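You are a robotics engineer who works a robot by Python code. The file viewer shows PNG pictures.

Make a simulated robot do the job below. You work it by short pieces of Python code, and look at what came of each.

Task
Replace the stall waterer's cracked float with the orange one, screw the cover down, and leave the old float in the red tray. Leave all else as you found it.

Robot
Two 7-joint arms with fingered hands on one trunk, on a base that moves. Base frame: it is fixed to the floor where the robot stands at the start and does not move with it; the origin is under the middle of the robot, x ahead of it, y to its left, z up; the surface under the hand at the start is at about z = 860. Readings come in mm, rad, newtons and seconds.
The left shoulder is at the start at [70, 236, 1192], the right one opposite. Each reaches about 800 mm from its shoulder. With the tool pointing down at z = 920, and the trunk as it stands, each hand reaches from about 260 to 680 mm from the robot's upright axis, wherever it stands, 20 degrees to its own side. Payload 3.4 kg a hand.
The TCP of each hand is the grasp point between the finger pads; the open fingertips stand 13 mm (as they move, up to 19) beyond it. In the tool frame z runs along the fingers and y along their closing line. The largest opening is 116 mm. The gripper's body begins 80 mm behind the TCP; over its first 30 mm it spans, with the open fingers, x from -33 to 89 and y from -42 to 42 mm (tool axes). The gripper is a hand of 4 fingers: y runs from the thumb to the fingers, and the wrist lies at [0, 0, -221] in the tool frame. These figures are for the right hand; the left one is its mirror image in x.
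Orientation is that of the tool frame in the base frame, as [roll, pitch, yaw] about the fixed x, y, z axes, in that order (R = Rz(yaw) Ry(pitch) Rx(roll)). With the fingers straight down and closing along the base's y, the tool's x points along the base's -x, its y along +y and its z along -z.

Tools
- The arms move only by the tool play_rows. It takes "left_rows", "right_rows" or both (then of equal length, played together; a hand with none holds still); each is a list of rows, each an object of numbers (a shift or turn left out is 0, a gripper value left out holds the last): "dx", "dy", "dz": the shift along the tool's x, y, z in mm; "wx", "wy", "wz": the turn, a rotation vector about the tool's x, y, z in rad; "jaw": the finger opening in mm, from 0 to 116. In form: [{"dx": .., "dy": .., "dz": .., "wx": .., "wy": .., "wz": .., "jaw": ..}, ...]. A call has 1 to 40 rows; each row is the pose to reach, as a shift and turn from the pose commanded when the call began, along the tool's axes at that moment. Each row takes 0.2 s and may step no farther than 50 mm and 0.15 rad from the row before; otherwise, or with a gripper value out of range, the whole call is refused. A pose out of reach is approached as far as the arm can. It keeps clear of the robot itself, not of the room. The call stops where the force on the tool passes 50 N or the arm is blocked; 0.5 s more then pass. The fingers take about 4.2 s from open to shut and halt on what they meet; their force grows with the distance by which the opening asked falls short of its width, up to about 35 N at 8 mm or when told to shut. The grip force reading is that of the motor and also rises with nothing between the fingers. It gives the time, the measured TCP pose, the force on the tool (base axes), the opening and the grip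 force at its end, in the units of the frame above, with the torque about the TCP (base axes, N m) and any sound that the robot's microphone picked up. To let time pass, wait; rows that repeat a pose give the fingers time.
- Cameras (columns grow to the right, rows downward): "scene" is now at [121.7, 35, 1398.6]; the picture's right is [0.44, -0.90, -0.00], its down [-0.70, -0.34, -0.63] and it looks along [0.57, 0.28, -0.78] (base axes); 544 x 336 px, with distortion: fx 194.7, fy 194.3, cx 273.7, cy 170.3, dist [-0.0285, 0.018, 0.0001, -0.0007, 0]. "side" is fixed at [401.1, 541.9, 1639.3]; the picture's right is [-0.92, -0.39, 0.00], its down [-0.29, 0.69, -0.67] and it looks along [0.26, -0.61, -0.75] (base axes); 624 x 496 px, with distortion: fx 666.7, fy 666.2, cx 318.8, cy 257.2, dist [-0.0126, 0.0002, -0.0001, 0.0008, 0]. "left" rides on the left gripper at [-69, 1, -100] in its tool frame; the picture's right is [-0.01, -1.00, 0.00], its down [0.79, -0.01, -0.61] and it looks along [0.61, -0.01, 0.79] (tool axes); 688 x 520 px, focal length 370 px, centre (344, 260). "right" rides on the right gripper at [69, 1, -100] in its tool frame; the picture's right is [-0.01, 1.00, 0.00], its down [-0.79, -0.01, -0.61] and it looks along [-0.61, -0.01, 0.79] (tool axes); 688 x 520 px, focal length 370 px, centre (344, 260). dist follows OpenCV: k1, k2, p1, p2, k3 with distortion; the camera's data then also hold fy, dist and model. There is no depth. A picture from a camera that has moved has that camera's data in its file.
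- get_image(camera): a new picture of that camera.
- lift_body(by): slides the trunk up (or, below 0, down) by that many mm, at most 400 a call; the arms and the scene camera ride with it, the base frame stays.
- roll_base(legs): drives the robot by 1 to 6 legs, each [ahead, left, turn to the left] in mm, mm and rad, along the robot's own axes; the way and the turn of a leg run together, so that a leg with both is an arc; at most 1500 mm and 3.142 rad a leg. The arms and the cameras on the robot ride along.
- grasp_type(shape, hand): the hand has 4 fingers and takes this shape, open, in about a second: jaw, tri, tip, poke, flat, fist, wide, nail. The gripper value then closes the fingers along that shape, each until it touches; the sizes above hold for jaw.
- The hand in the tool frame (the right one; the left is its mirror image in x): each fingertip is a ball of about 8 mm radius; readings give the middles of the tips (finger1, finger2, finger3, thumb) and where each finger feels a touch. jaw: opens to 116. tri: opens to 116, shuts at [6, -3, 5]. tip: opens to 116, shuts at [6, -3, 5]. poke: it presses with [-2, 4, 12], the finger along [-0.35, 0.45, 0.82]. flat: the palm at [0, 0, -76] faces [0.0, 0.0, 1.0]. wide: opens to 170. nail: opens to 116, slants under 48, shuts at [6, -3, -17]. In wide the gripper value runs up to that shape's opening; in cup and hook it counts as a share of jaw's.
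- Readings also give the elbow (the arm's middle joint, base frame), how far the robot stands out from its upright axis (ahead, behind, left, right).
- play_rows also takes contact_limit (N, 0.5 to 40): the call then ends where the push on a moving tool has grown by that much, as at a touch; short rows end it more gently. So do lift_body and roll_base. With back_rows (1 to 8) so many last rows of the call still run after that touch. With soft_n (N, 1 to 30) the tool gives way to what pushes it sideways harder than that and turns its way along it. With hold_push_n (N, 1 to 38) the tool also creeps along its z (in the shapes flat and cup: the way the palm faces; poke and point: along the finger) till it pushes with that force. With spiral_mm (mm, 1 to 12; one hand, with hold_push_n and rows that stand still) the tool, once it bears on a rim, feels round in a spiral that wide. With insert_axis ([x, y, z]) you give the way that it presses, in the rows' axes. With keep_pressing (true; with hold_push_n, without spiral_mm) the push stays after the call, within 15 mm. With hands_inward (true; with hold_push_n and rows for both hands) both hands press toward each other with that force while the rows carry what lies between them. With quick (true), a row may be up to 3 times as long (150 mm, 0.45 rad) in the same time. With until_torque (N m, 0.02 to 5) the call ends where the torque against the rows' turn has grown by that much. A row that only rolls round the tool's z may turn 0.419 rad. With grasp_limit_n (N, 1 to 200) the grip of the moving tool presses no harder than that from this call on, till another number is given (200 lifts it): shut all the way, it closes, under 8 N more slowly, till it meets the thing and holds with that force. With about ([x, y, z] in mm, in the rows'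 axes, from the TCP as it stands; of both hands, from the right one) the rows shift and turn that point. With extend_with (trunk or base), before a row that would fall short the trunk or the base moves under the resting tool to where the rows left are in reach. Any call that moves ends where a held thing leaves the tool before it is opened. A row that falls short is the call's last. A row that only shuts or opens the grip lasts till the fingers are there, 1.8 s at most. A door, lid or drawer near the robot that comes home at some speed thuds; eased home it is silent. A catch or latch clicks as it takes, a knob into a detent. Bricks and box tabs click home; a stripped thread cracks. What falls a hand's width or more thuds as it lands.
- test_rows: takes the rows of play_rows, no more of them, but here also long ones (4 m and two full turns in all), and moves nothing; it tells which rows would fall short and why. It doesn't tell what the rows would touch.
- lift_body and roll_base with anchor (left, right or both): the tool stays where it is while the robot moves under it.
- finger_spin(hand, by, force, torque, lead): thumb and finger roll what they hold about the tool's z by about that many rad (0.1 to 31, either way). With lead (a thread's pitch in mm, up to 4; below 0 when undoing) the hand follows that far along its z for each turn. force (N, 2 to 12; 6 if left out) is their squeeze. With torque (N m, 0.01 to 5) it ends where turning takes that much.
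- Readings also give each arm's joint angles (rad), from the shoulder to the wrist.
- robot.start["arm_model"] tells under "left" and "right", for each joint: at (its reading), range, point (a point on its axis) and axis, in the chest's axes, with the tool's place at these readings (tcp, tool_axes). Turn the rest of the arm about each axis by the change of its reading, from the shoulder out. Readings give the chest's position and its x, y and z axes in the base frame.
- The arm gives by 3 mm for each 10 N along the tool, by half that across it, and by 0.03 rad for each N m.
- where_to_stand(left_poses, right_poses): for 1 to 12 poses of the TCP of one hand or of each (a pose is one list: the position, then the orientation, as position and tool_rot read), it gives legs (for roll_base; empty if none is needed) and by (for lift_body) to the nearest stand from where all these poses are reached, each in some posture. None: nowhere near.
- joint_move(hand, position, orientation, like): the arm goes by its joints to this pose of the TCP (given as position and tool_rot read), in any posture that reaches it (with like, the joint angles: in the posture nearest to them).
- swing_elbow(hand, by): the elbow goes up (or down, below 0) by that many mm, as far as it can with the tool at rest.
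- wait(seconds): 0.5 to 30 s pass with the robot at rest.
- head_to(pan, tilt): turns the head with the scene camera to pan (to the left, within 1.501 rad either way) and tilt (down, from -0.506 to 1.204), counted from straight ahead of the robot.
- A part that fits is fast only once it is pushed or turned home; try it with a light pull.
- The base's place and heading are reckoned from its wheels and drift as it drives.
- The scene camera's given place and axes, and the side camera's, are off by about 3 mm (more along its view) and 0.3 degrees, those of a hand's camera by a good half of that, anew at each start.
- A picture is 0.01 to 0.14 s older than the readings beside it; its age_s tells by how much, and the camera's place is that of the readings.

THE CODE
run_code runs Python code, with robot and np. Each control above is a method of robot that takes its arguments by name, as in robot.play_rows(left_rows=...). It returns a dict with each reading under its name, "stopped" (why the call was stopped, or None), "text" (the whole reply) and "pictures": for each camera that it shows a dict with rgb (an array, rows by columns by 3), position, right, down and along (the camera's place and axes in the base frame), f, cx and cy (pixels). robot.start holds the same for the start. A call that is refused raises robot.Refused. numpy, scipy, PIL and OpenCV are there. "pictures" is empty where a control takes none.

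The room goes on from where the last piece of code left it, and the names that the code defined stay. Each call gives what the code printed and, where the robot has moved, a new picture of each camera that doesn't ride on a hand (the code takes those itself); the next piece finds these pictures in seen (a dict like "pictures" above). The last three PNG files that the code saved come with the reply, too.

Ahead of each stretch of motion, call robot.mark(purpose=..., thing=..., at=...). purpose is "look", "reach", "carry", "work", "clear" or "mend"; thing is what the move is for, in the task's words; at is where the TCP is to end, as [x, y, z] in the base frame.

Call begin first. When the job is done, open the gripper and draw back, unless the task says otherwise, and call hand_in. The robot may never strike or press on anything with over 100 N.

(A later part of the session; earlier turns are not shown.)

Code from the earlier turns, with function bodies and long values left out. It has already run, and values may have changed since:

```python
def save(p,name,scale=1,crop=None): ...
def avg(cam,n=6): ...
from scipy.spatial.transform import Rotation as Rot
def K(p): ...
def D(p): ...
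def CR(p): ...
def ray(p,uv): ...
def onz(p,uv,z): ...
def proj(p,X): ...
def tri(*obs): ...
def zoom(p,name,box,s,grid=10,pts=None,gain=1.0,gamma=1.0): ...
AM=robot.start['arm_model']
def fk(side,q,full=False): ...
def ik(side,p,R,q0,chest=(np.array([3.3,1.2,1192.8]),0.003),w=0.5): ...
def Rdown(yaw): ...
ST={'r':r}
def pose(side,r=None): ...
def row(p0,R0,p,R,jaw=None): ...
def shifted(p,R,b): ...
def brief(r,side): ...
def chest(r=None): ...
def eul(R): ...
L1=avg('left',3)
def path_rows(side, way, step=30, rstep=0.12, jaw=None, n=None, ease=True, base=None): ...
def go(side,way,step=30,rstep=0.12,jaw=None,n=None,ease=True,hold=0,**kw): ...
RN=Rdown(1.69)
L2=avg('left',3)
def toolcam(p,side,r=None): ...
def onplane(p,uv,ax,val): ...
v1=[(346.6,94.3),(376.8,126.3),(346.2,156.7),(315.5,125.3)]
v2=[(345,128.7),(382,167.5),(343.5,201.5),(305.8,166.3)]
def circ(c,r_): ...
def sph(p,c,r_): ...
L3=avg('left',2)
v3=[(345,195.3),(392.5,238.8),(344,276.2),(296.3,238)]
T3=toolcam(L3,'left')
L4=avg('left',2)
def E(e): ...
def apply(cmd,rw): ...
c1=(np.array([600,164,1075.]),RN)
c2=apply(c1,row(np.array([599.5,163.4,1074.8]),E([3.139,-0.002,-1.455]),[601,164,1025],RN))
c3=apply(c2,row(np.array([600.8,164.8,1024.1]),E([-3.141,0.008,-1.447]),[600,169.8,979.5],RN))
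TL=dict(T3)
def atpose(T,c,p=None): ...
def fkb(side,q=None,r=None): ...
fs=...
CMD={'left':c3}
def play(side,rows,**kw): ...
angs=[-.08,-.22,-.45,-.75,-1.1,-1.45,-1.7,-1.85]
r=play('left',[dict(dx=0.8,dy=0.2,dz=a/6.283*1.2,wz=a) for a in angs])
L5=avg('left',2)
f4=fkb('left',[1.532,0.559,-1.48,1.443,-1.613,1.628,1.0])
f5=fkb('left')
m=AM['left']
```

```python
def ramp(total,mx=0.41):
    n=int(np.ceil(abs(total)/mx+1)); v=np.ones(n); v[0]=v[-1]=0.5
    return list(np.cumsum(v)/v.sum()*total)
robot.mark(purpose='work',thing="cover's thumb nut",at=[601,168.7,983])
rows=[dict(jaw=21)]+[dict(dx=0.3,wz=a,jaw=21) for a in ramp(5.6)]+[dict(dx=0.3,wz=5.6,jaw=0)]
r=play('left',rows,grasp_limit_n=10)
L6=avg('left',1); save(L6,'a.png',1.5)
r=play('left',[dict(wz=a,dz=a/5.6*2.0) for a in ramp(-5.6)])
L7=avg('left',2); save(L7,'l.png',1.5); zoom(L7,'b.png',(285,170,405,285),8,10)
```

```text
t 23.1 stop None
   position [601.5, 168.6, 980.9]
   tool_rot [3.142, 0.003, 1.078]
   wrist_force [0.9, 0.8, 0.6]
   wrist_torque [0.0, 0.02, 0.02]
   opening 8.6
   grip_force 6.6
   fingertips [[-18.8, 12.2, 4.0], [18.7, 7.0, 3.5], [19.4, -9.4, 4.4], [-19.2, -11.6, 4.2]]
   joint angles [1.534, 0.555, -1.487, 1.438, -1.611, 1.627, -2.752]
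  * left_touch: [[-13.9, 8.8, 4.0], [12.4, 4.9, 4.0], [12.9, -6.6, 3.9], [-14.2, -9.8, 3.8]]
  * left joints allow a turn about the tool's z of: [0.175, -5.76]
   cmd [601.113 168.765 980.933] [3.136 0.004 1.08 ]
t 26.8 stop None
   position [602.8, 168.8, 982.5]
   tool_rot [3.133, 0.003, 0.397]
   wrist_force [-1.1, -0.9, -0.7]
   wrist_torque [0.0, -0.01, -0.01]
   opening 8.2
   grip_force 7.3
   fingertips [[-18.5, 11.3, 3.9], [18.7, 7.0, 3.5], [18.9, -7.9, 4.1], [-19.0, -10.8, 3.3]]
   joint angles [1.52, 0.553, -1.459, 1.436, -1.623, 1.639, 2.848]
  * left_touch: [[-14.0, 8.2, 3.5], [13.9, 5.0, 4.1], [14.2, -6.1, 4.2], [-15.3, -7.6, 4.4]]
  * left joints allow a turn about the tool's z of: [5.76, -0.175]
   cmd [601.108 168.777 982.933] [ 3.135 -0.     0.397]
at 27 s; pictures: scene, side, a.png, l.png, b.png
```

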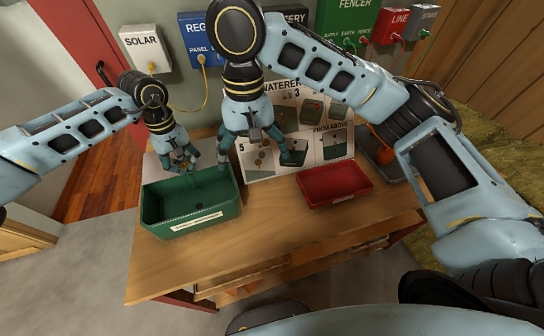

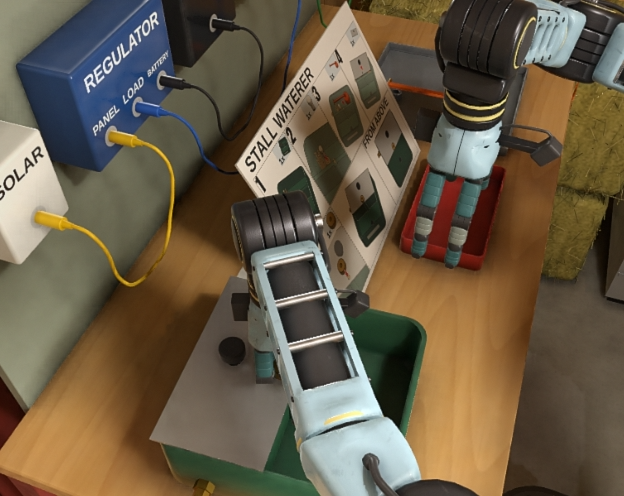

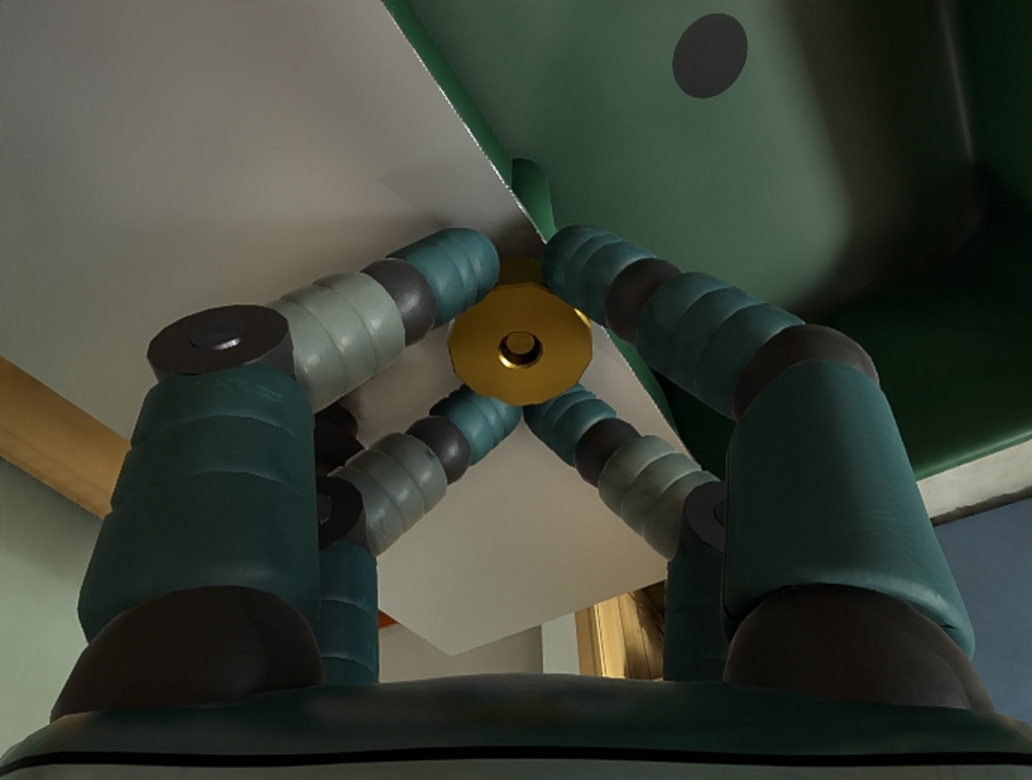

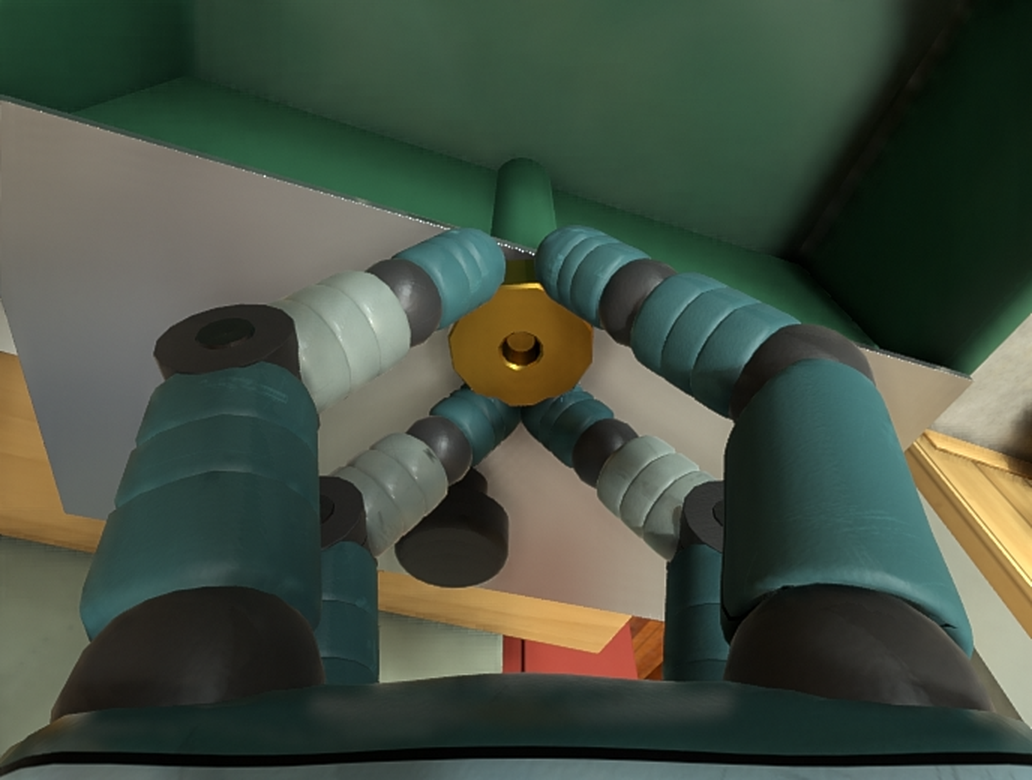

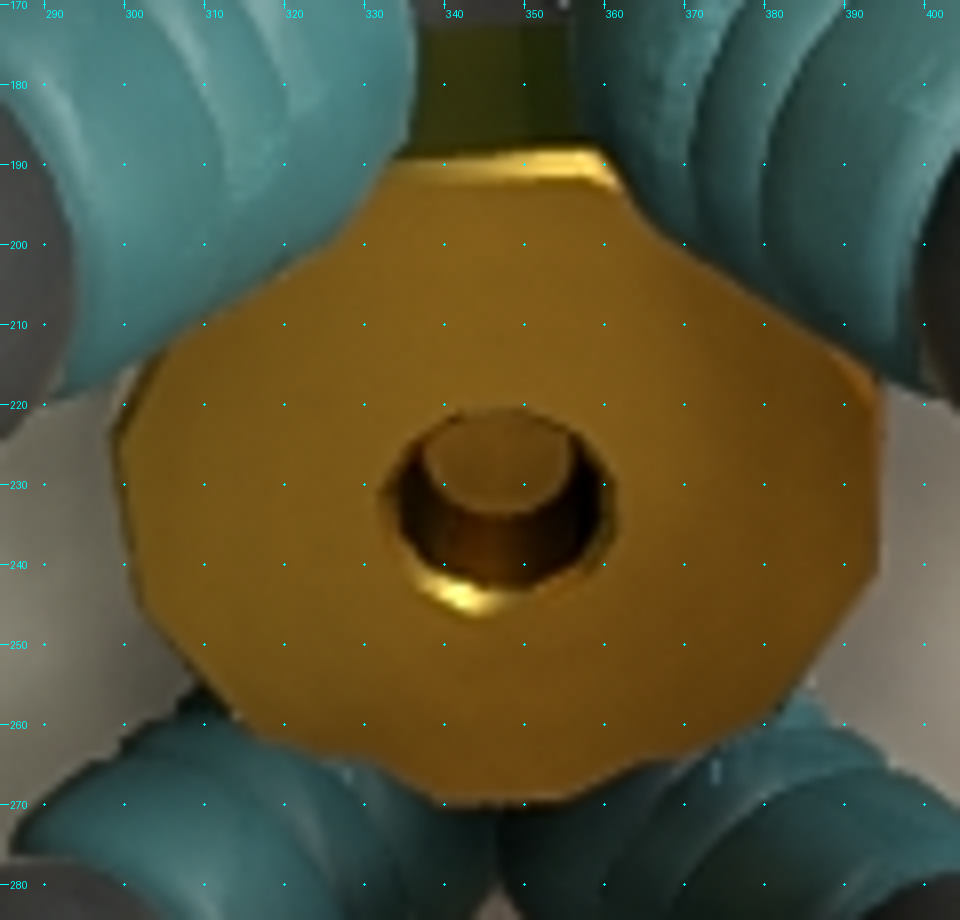

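```python
r=play('left',[dict(dz=-1.2),dict(dz=-2.5)])
L8=avg('left',2); zoom(L8,'b.png',(285,170,405,285),8,10)
```

```text
t 27.8 stop None
   position [602.4, 168.8, 983.3]
   tool_rot [3.135, 0.005, 0.398]
   wrist_force [0.8, -0.9, -6.4]
   wrist_torque [-0.02, -0.02, -0.04]
   opening 7.0
   grip_force 9.8
   fingertips [[-18.5, 11.3, 3.9], [18.7, 7.0, 3.5], [18.5, -9.1, 3.7], [-19.0, -10.8, 3.3]]
   joint angles [1.522, 0.557, -1.457, 1.443, -1.62, 1.644, 2.855]
  * left_touch: [[-13.7, 7.3, 4.0], [14.6, 4.6, 4.5], [14.1, -6.3, 4.4], [-13.8, -8.4, 3.8]]
  * left joints allow a turn about the tool's z of: [5.76, -0.175]
   cmd [601.101 168.791 985.433] [ 3.135 -0.     0.397]
at 28 s; pictures: scene, side, b.png
```

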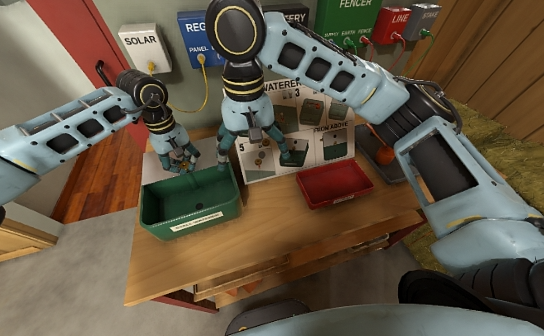

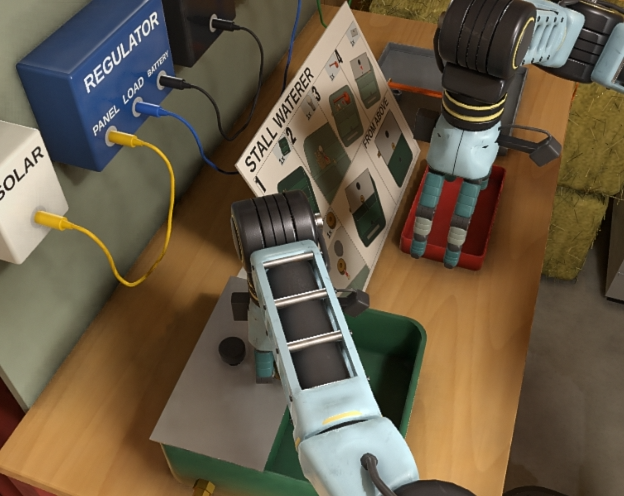

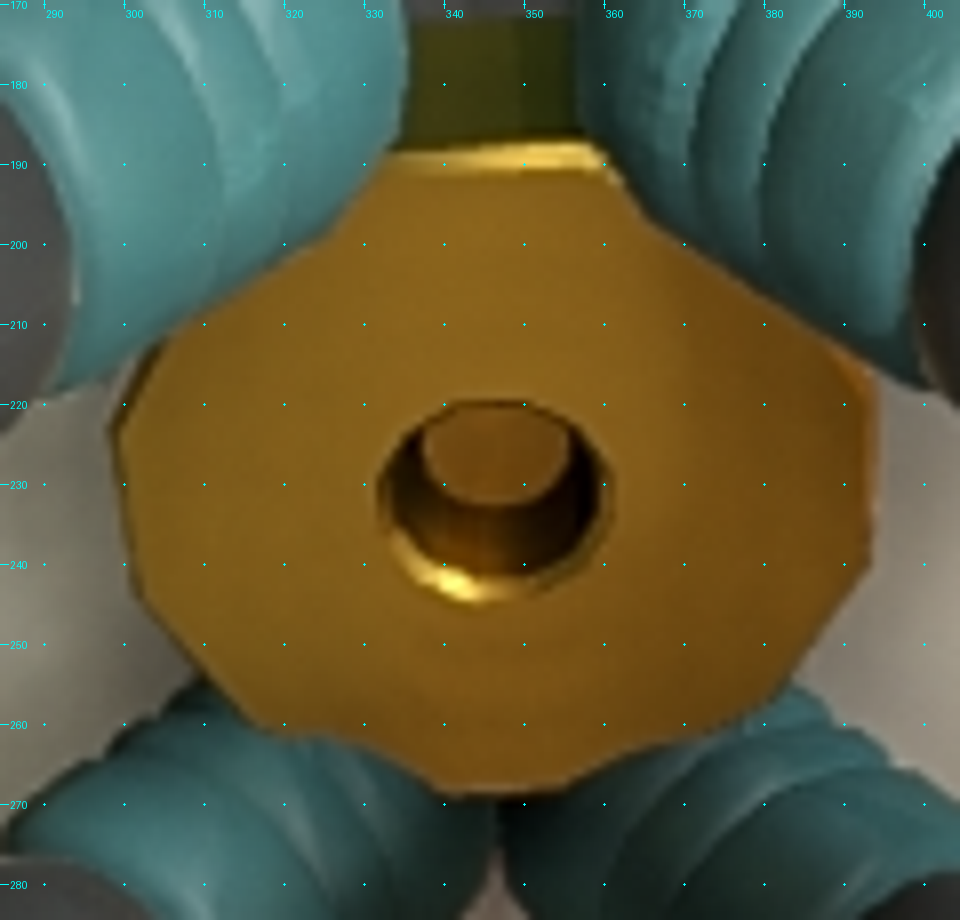

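```python
NUT=np.array([600.85,168.3]); turns=(1.85+5.6)/6.283
def undo_stroke():
    global turns
    p0,R0=CMD['left']; d=R0.T@(np.r_[NUT,980.6+1.1*turns]-p0)
    A_=ramp(5.6)
    rows=[dict(jaw=21,dx=d[0]*f,dy=d[1]*f,dz=d[2]*f) for f in (.6,1,1)]+[dict(dx=d[0],dy=d[1],dz=d[2],wz=a,jaw=21) for a in A_]
    rows.append(dict(rows[-1],jaw=0))
    for a in A_:
        f=a/5.6; rows.append(dict(dx=d[0],dy=d[1],dz=d[2]-1.0*f-2.4*max(0,(f-.7)/.3),wz=5.6-a,jaw=0))
    rows=[{k:float(v) for k,v in x.items()} for x in rows]
    r=play('left',rows,grasp_limit_n=10); turns+=5.6/6.283
    return r
for i in range(2):
    r=undo_stroke(); print('turns',turns)
    L8=avg('left',2); zoom(L8,'b%d.png'%i,(285,170,405,285),6,10)
    if r['stopped'] or r['left_wrist_force'][2]>-3: break
```

```text
t 36.5 stop None
   position [601.1, 168.4, 983.8]
   tool_rot [3.14, 0.005, 0.401]
   wrist_force [-1.1, -2.9, -4.1]
   wrist_torque [-0.05, -0.01, -0.03]
   opening 8.6
   grip_force 10.0
   fingertips [[-18.8, 7.5, 3.4], [19.7, 9.2, 4.1], [19.0, -11.5, 3.6], [-19.2, -10.8, 2.6]]
   joint angles [1.536, 0.552, -1.473, 1.438, -1.609, 1.642, 2.857]
  * left_touch: [[-14.3, 4.9, 3.7], [14.0, 6.2, 4.0], [13.9, -9.5, 4.4], [-13.7, -8.1, 3.0]]
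  * left joints allow a turn about the tool's z of: [5.76, -0.175]
   cmd [600.841 168.319 985.304] [ 3.135 -0.     0.397]
turns 2.077033264364157
t 45.0 stop None
   position [601.8, 168.9, 983.9]
   tool_rot [3.14, 0.0, 0.392]
   wrist_force [-1.3, -1.6, -5.5]
   wrist_torque [-0.02, -0.03, -0.05]
   opening 7.0
   grip_force 10.3
   fingertips [[-19.2, 9.9, 4.4], [19.7, 9.2, 4.1], [18.4, -8.5, 3.9], [-19.2, -9.3, 4.4]]
   joint angles [1.536, 0.553, -1.47, 1.443, -1.614, 1.644, 2.852]
  * left_touch: [[-14.7, 8.6, 3.8], [14.0, 6.4, 4.6], [12.6, -7.2, 4.1], [-14.8, -6.3, 4.2]]
  * left joints allow a turn about the tool's z of: [5.76, -0.175]
   cmd [600.841 168.319 986.285] [ 3.135 -0.     0.397]
turns 2.9683272322139103
at 45 s; pictures: scene, side, b0.png, b1.png
```

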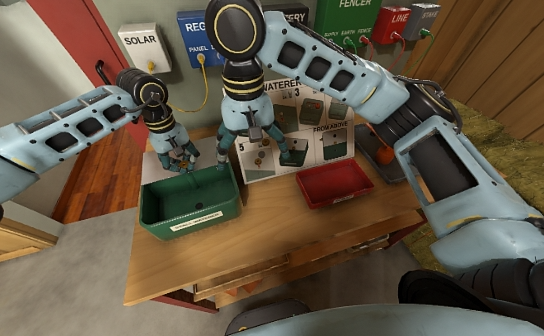

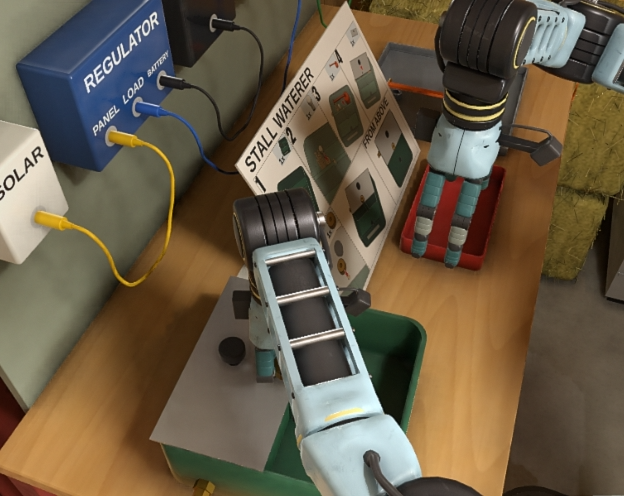

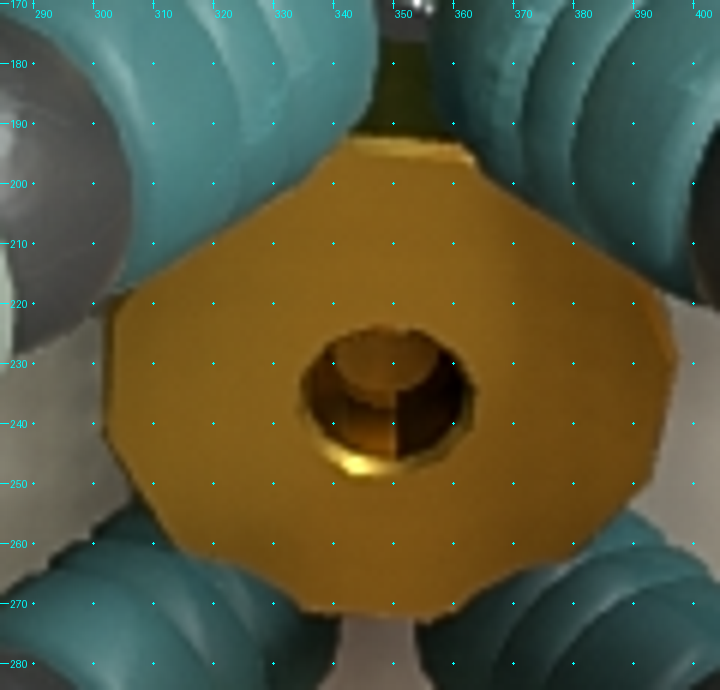

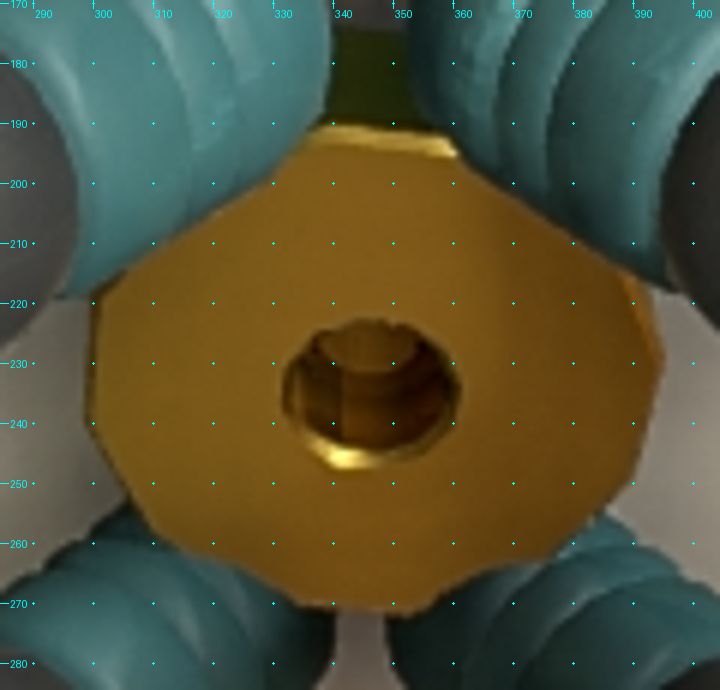

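```python
for i in range(3):
    r=undo_stroke(); print('turns',turns)
    L8=avg('left',2); zoom(L8,'b%d.png'%i,(285,170,405,285),6,10)
    if r['stopped'] or r['left_wrist_force'][2]>-3: break
```

```text
t 53.7 stop None
   position [600.4, 167.7, 985.6]
   tool_rot [3.137, -0.001, 0.401]
   wrist_force [-4.6, -0.9, -3.9]
   wrist_torque [0.04, 0.02, -0.01]
   opening 6.5
   grip_force 10.1
   fingertips [[-18.4, 8.9, 3.2], [18.2, 12.0, 3.7], [19.3, -11.4, 3.9], [-19.9, -5.4, 3.1]]
   joint angles [1.518, 0.553, -1.445, 1.449, -1.632, 1.655, 2.862]
  * left_touch: [[-13.9, 5.6, 2.9], [15.2, 7.7, 4.0], [14.6, -7.5, 4.2], [-13.7, -4.2, 2.6]]
  * left joints allow a turn about the tool's z of: [5.76, -0.175]
   cmd [600.841 168.319 987.265] [ 3.135 -0.     0.397]
turns 3.8596212000636636
t 62.4 stop None
   position [601.6, 168.3, 988.4]
   tool_rot [3.134, -0.004, 0.4]
   wrist_force [-0.6, -0.4, -1.3]
   wrist_torque [0.02, 0.04, -0.02]
   opening 3.9
   grip_force 6.8
   fingertips [[-19.0, 8.5, 4.2], [19.5, 10.5, 3.9], [19.2, -9.7, 4.0], [-19.2, -6.8, 3.6]]
   joint angles [1.515, 0.555, -1.438, 1.445, -1.635, 1.656, 2.857]
  * left_touch: [[-13.9, 6.0, 4.7], [14.1, 7.7, 3.9], [13.9, -7.2, 3.5], [-14.4, -4.4, 4.1]]
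  * left joints allow a turn about the tool's z of: [5.76, -0.175]
   cmd [600.841 168.319 988.246] [ 3.135 -0.     0.397]
turns 4.7509151679134165
at 62 s; pictures: scene, side, b0.png, b1.png
```

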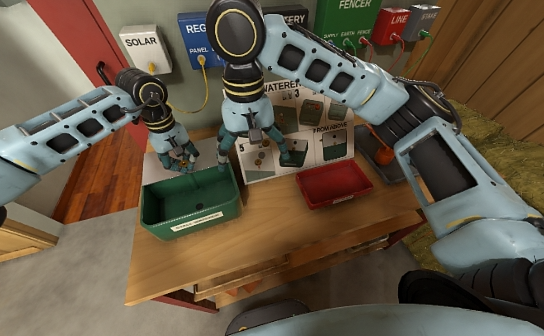

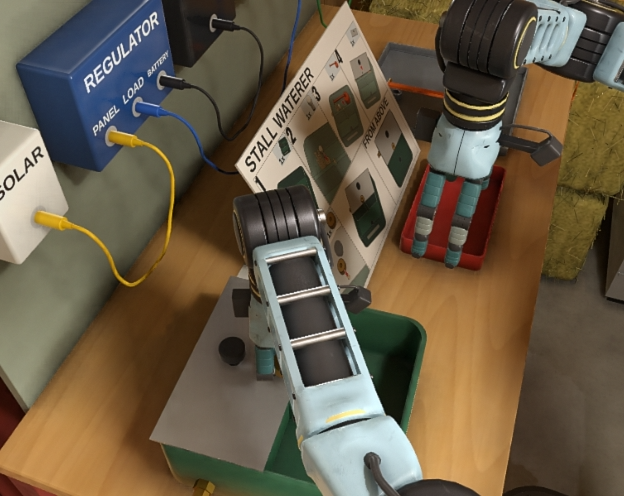

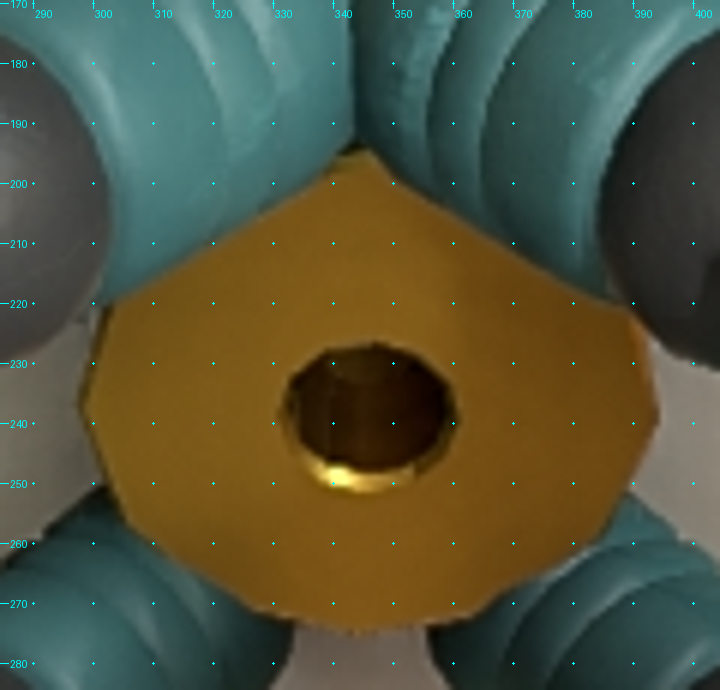

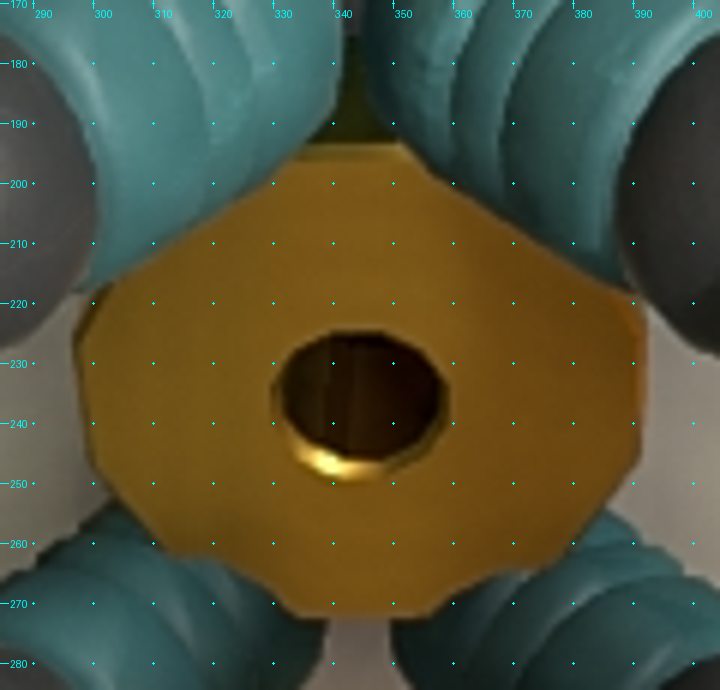

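```python
Q_nutfree=list(ST['r']['left_joint angles']); Lfree=L8; r_free=ST['r']
robot.mark(purpose='carry',thing="cover's thumb nut",at=[380,200,879])
r=play('left',[dict(dz=-d) for d in (4,10,17,25,33,40)])
L9=avg('left',2); r9=ST['r']; save(L9,'l.png',1.5)
C4=avg('scene',3); zoom(C4,'c.png',(140,100,220,185),10,10)
```

```text
t 64.5 stop None
   position [601.0, 168.0, 1028.6]
   tool_rot [3.134, -0.004, 0.398]
   wrist_force [0.5, -0.6, -1.1]
   wrist_torque [-0.02, 0.01, 0.03]
   opening 3.9
   grip_force 9.6
   fingertips [[-19.0, 8.5, 4.2], [19.3, 9.7, 3.3], [19.2, -9.7, 4.0], [-18.9, -7.6, 3.4]]
   joint angles [1.578, 0.545, -1.403, 1.429, -1.593, 1.731, 2.854]
  * left_touch: [[-13.8, 5.7, 4.1], [14.1, 6.8, 3.6], [14.4, -7.3, 4.2], [-15.2, -5.8, 4.2]]
  * left joints allow a turn about the tool's z of: [5.76, -0.175]
   cmd [ 600.732  168.548 1028.245] [ 3.135 -0.     0.397]
at 65 s; pictures: scene, side, l.png, c.png
```

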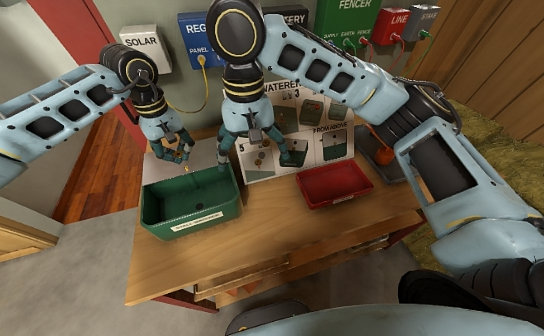

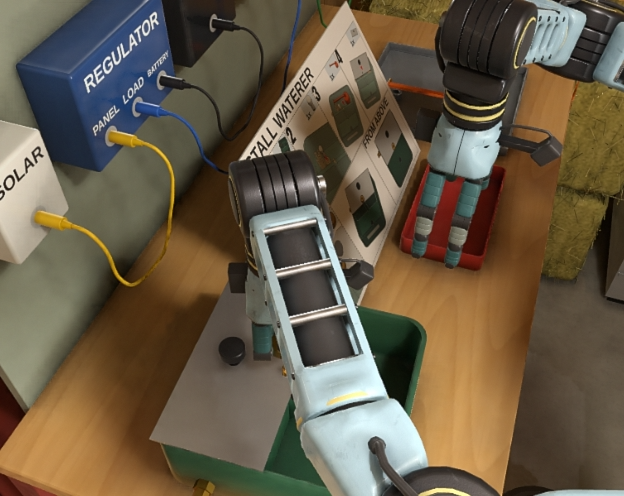

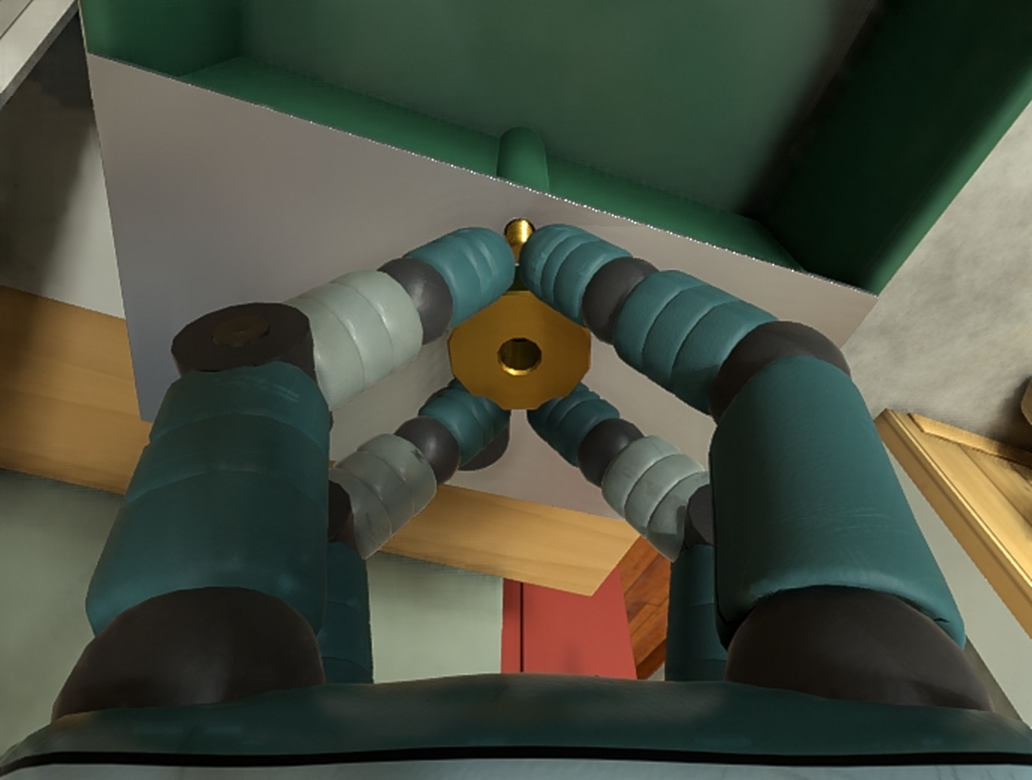

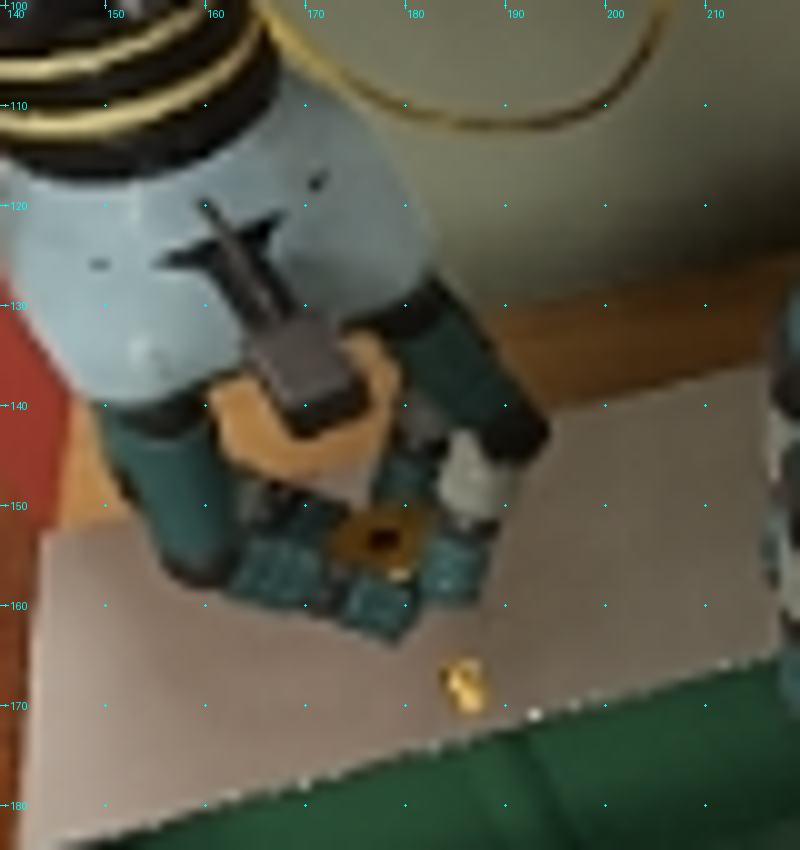

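```python
def go(side,way,step=30,rstep=0.12,jaw=None,n=None,ease=True,hold=0,test=False,**kw):
    rows=path_rows(side,way,step,rstep,jaw,n,ease,base=CMD.get(side)); rows+= [rows[-1]]*hold
    t=robot.test_rows(**{side+'_rows':rows})['text']
    if test or 'every row is in reach' not in t:
        print(len(rows),'rows;',t); 
        if test: return
        raise RuntimeError('not in reach')
    return play(side,rows,**kw)
RK=Rdown(np.pi+0.117)
r=go('left',[([430,205,1015],RK),([385,210,985],RK),([385,210,893],RK)],step=35)
r=go('left',[([385,210,872],RK)],step=3,ease=False,contact_limit=2.5)
L10=avg('left',2); save(L10,'l.png',1.5)
```

```text
t 67.5 stop None
   position [383.7, 209.7, 894.5]
   tool_rot [3.142, 0.002, 0.12]
   wrist_force [0.4, 0.8, -0.9]
   wrist_torque [0.0, -0.01, -0.04]
   opening 3.9
   grip_force 10.4
   fingertips [[-19.0, 8.5, 4.2], [19.3, 9.7, 3.3], [19.2, -9.7, 4.0], [-18.9, -7.6, 3.4]]
   joint angles [1.29, 1.094, -1.574, 2.403, -1.848, 1.496, 3.012]
  * left_touch: [[-14.5, 6.5, 3.1], [13.5, 6.5, 4.3], [14.7, -7.4, 4.3], [-14.5, -5.2, 3.9]]
  * left joints allow a turn about the tool's z of: [5.934, 0.0]
   cmd [385. 210. 893.] [3.142 0.    0.117]
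t 69.5 stop stopped in row 7 (left hand): the force on the tool changed by as much as was asked; the commanded pose now lies on the row's line, as far along as the tool got
   position [384.4, 209.8, 877.8]
   tool_rot [3.14, 0.002, 0.12]
   wrist_force [-0.5, 0.2, -0.2]
   wrist_torque [0.03, -0.01, 0.0]
   opening 3.9
   grip_force 10.4
   fingertips [[-19.0, 8.5, 4.2], [19.3, 9.7, 3.3], [19.2, -9.7, 4.0], [-18.9, -7.6, 3.4]]
   joint angles [1.253, 1.087, -1.597, 2.386, -1.899, 1.468, 3.011]
  * left_touch: [[-13.9, 5.8, 3.6], [14.0, 7.5, 3.9], [14.3, -6.5, 3.9], [-15.2, -4.5, 3.8]]
  * left joints allow a turn about the tool's z of: [5.934, 0.0]
  * stopped in row 7 (left hand): the force on the tool changed by as much as was asked; the commanded pose now lies on the row's line, as far along as the tool got
   cmd [384.4 209.8 877.8] [3.14  0.002 0.12 ]
at 69 s; pictures: scene, side, l.png
```

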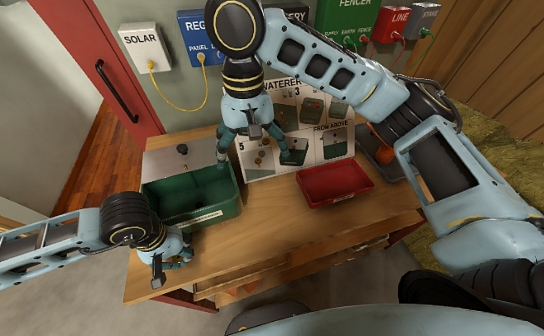

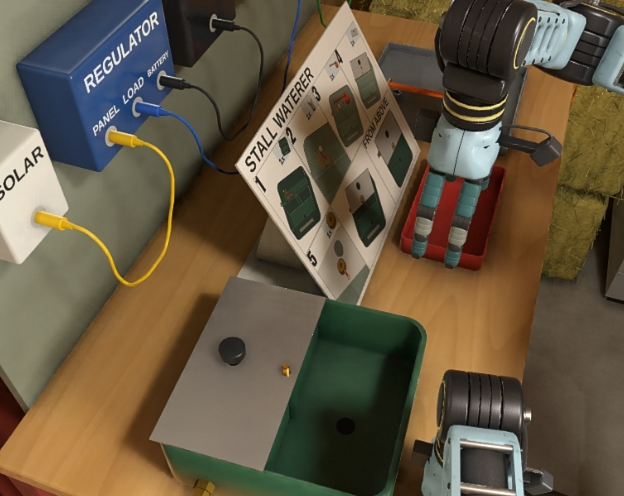

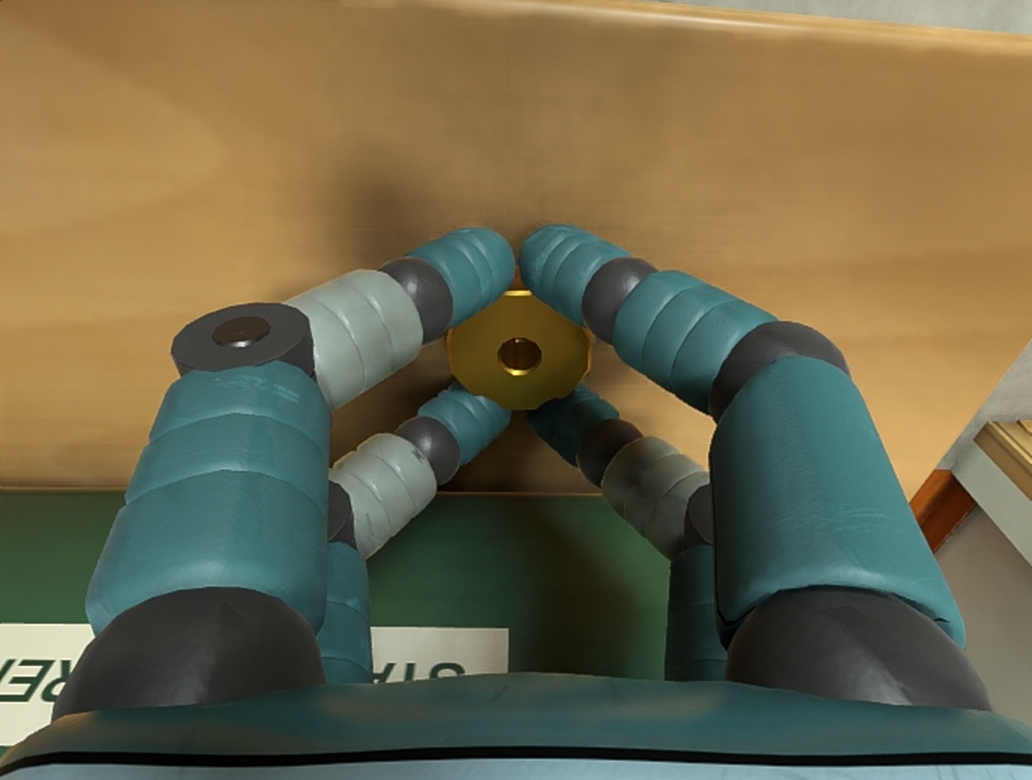

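```python
r_park=ST['r']
robot.mark(purpose='clear',thing="cover's thumb nut",at=[384.4,209.8,878])
r=play('left',[dict(jaw=26)])
L11=avg('left',2); r11=ST['r']; save(L11,'l.png',1.5)
S_cov=avg('side',6)
CH0=np.array([68.5,30.8,1191.5])
def fk0(side,q):
    a,R_=fk(side,q); u,s,v=np.linalg.svd(R_); return a+CH0,u@v
QS={'L1':[1.637,0.496,-1.333,1.367,-1.569,1.841,0.997],'L2':[1.611,0.524,-1.45,1.408,-1.566,1.719,1.012],'L3':[1.532,0.56,-1.48,1.445,-1.614,1.628,1.0],'L5':[1.504,0.553,-1.442,1.447,-1.641,1.651,2.855],'L9':r9['left_joint angles'],'Lfree':Q_nutfree}
F={k:atpose(TL,fk0('left',q),globals()[k]) for k,q in QS.items()}
for k,q in QS.items(): print(k,fk0('left',q)[0])
nv=np.array([tri((F['L1'],v1[i]),(F['L2'],v2[i]),(F['L3'],v3[i]))[0] for i in range(4)]); print('nut',nv.mean(0))
print('nut 2',tri((F['L3'],(344,239.3)),(F['L5'],(345.3,239.6)),(F['L1'],(346.3,126.6))))
kc=tri((F['L1'],(478.5,133.8)),(F['L5'],(600/2,750/2)))
print('knob',kc); kc=kc[0]
def kn(p,R_=15): return np.vstack([proj(p,circ(kc,R_-2)),proj(p,circ(kc-[0,0,2],R_)),proj(p,circ(kc-[0,0,14],R_-1))])
zoom(F['L1'],'a.png',(430,85,520,175),10,10,pts=kn(F['L1']),gamma=.6)
zoom(F['L5'],'b.png',(250,305,350,405),9,10,pts=kn(F['L5']),gamma=.6)
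```

```text
t 70.6 stop None
   position [384.4, 209.7, 877.9]
   tool_rot [3.14, 0.002, 0.12]
   wrist_force [0.6, 0.4, 0.6]
   wrist_torque [-0.02, 0.0, 0.01]
   opening 26.2
   grip_force 0.1
   fingertips [[-18.7, 21.8, 4.9], [18.9, 20.4, 5.0], [19.2, -21.8, 4.8], [-17.5, -21.0, 4.5]]
   joint angles [1.253, 1.087, -1.597, 2.386, -1.899, 1.468, 3.009]
  * left_mean force: [0.11, -0.06, -0.06]
  * left joints allow a turn about the tool's z of: [5.934, 0.0]
   cmd [384.4 209.8 877.8] [3.14  0.002 0.12 ]
L1 [ 598.241  164.248 1077.665]
L2 [ 599.38   164.924 1029.155]
L3 [599.057 170.083 983.233]
L5 [597.867 168.123 982.731]
L9 [ 598.77   169.256 1029.152]
Lfree [599.443 168.902 989.057]
nut [598.267 170.561 985.208]
nut 2 (array([598.676, 168.875, 982.471]), [0.32, 0.67, 0.86])
knob (array([665.839, 176.592, 989.501]), [0.29, 0.29])
at 71 s; pictures: scene, side, l.png, a.png, b.png
```

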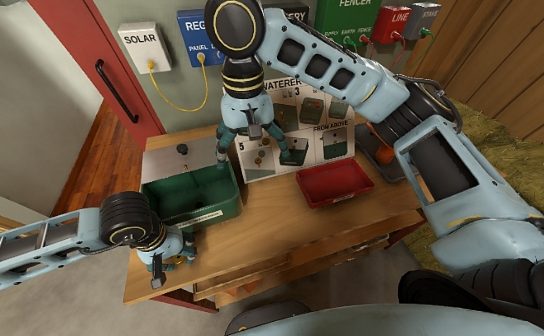

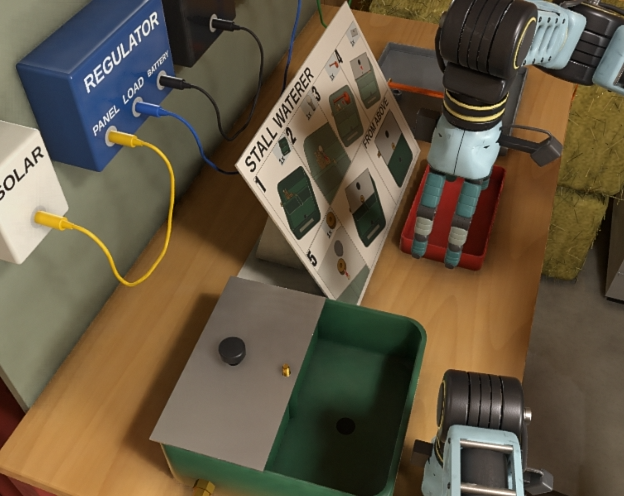

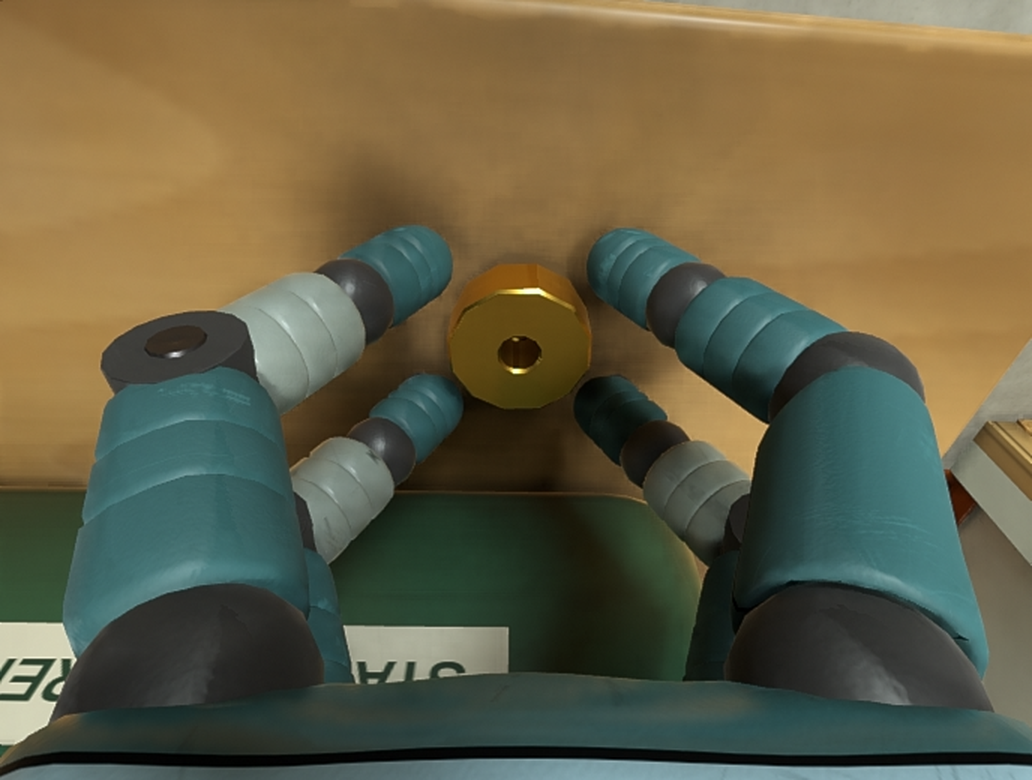

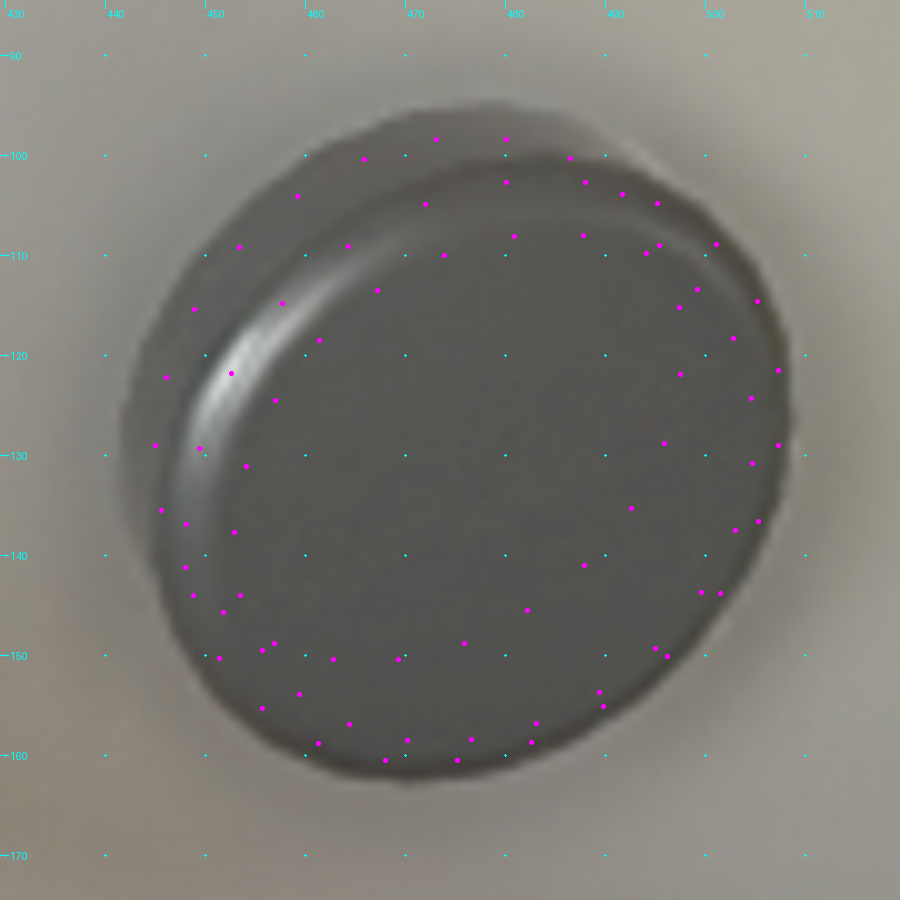

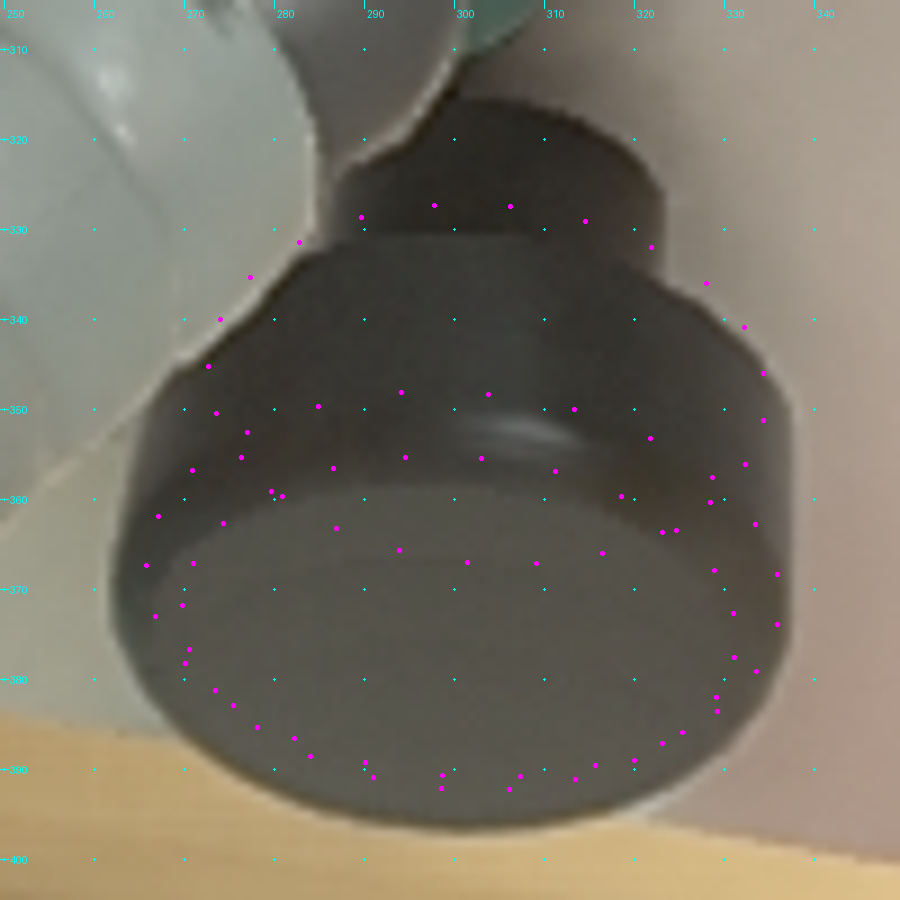

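```python
robot.mark(purpose='reach',thing='cover',at=[667.9,176.3,986])
RC=Rdown(2.40)
r=go('left',[([385,210,930],RK),([392,210,1010],Rdown(3.1)),([450,203,1035],Rdown(2.9)),([667.9,176.3,1035],RC),([667.9,176.3,1012],RC)],step=35,jaw=28)
def snap(side,n=2):
    p=avg(side,n); p['q']=list(ST['r'][side+'_joint angles']); p['cmd']=CMD.get(side); p['meas']=pose(side); return p
L12=snap('left'); F12=atpose(TL,fk0('left',L12['q']),L12); print(fk0('left',L12['q'])[0])
kc=np.array([665.8,176.8,991.3])
zoom(F12,'l.png',(100,0,600,300),3,20,pts=kn(F12,16),gamma=.7)
```

```text
t 74.5 stop None
   position [668.2, 174.9, 1010.8]
   tool_rot [-3.137, -0.001, -0.741]
   wrist_force [-0.7, 0.1, 1.0]
   wrist_torque [0.04, -0.07, 0.0]
   opening 28.1
   grip_force 0.1
   fingertips [[-18.7, 21.8, 4.9], [18.5, 22.4, 5.0], [19.2, -21.8, 4.8], [-18.0, -22.3, 5.0]]
   joint angles [1.581, 0.333, -1.414, 0.963, -1.66, 1.705, 1.456]
  * left joints allow a turn about the tool's z of: [4.363, -1.571]
   cmd [ 667.9  176.3 1012. ] [ 3.142  0.    -0.742]
[ 665.746  176.128 1017.903]
at 74 s; pictures: scene, side, l.png
```

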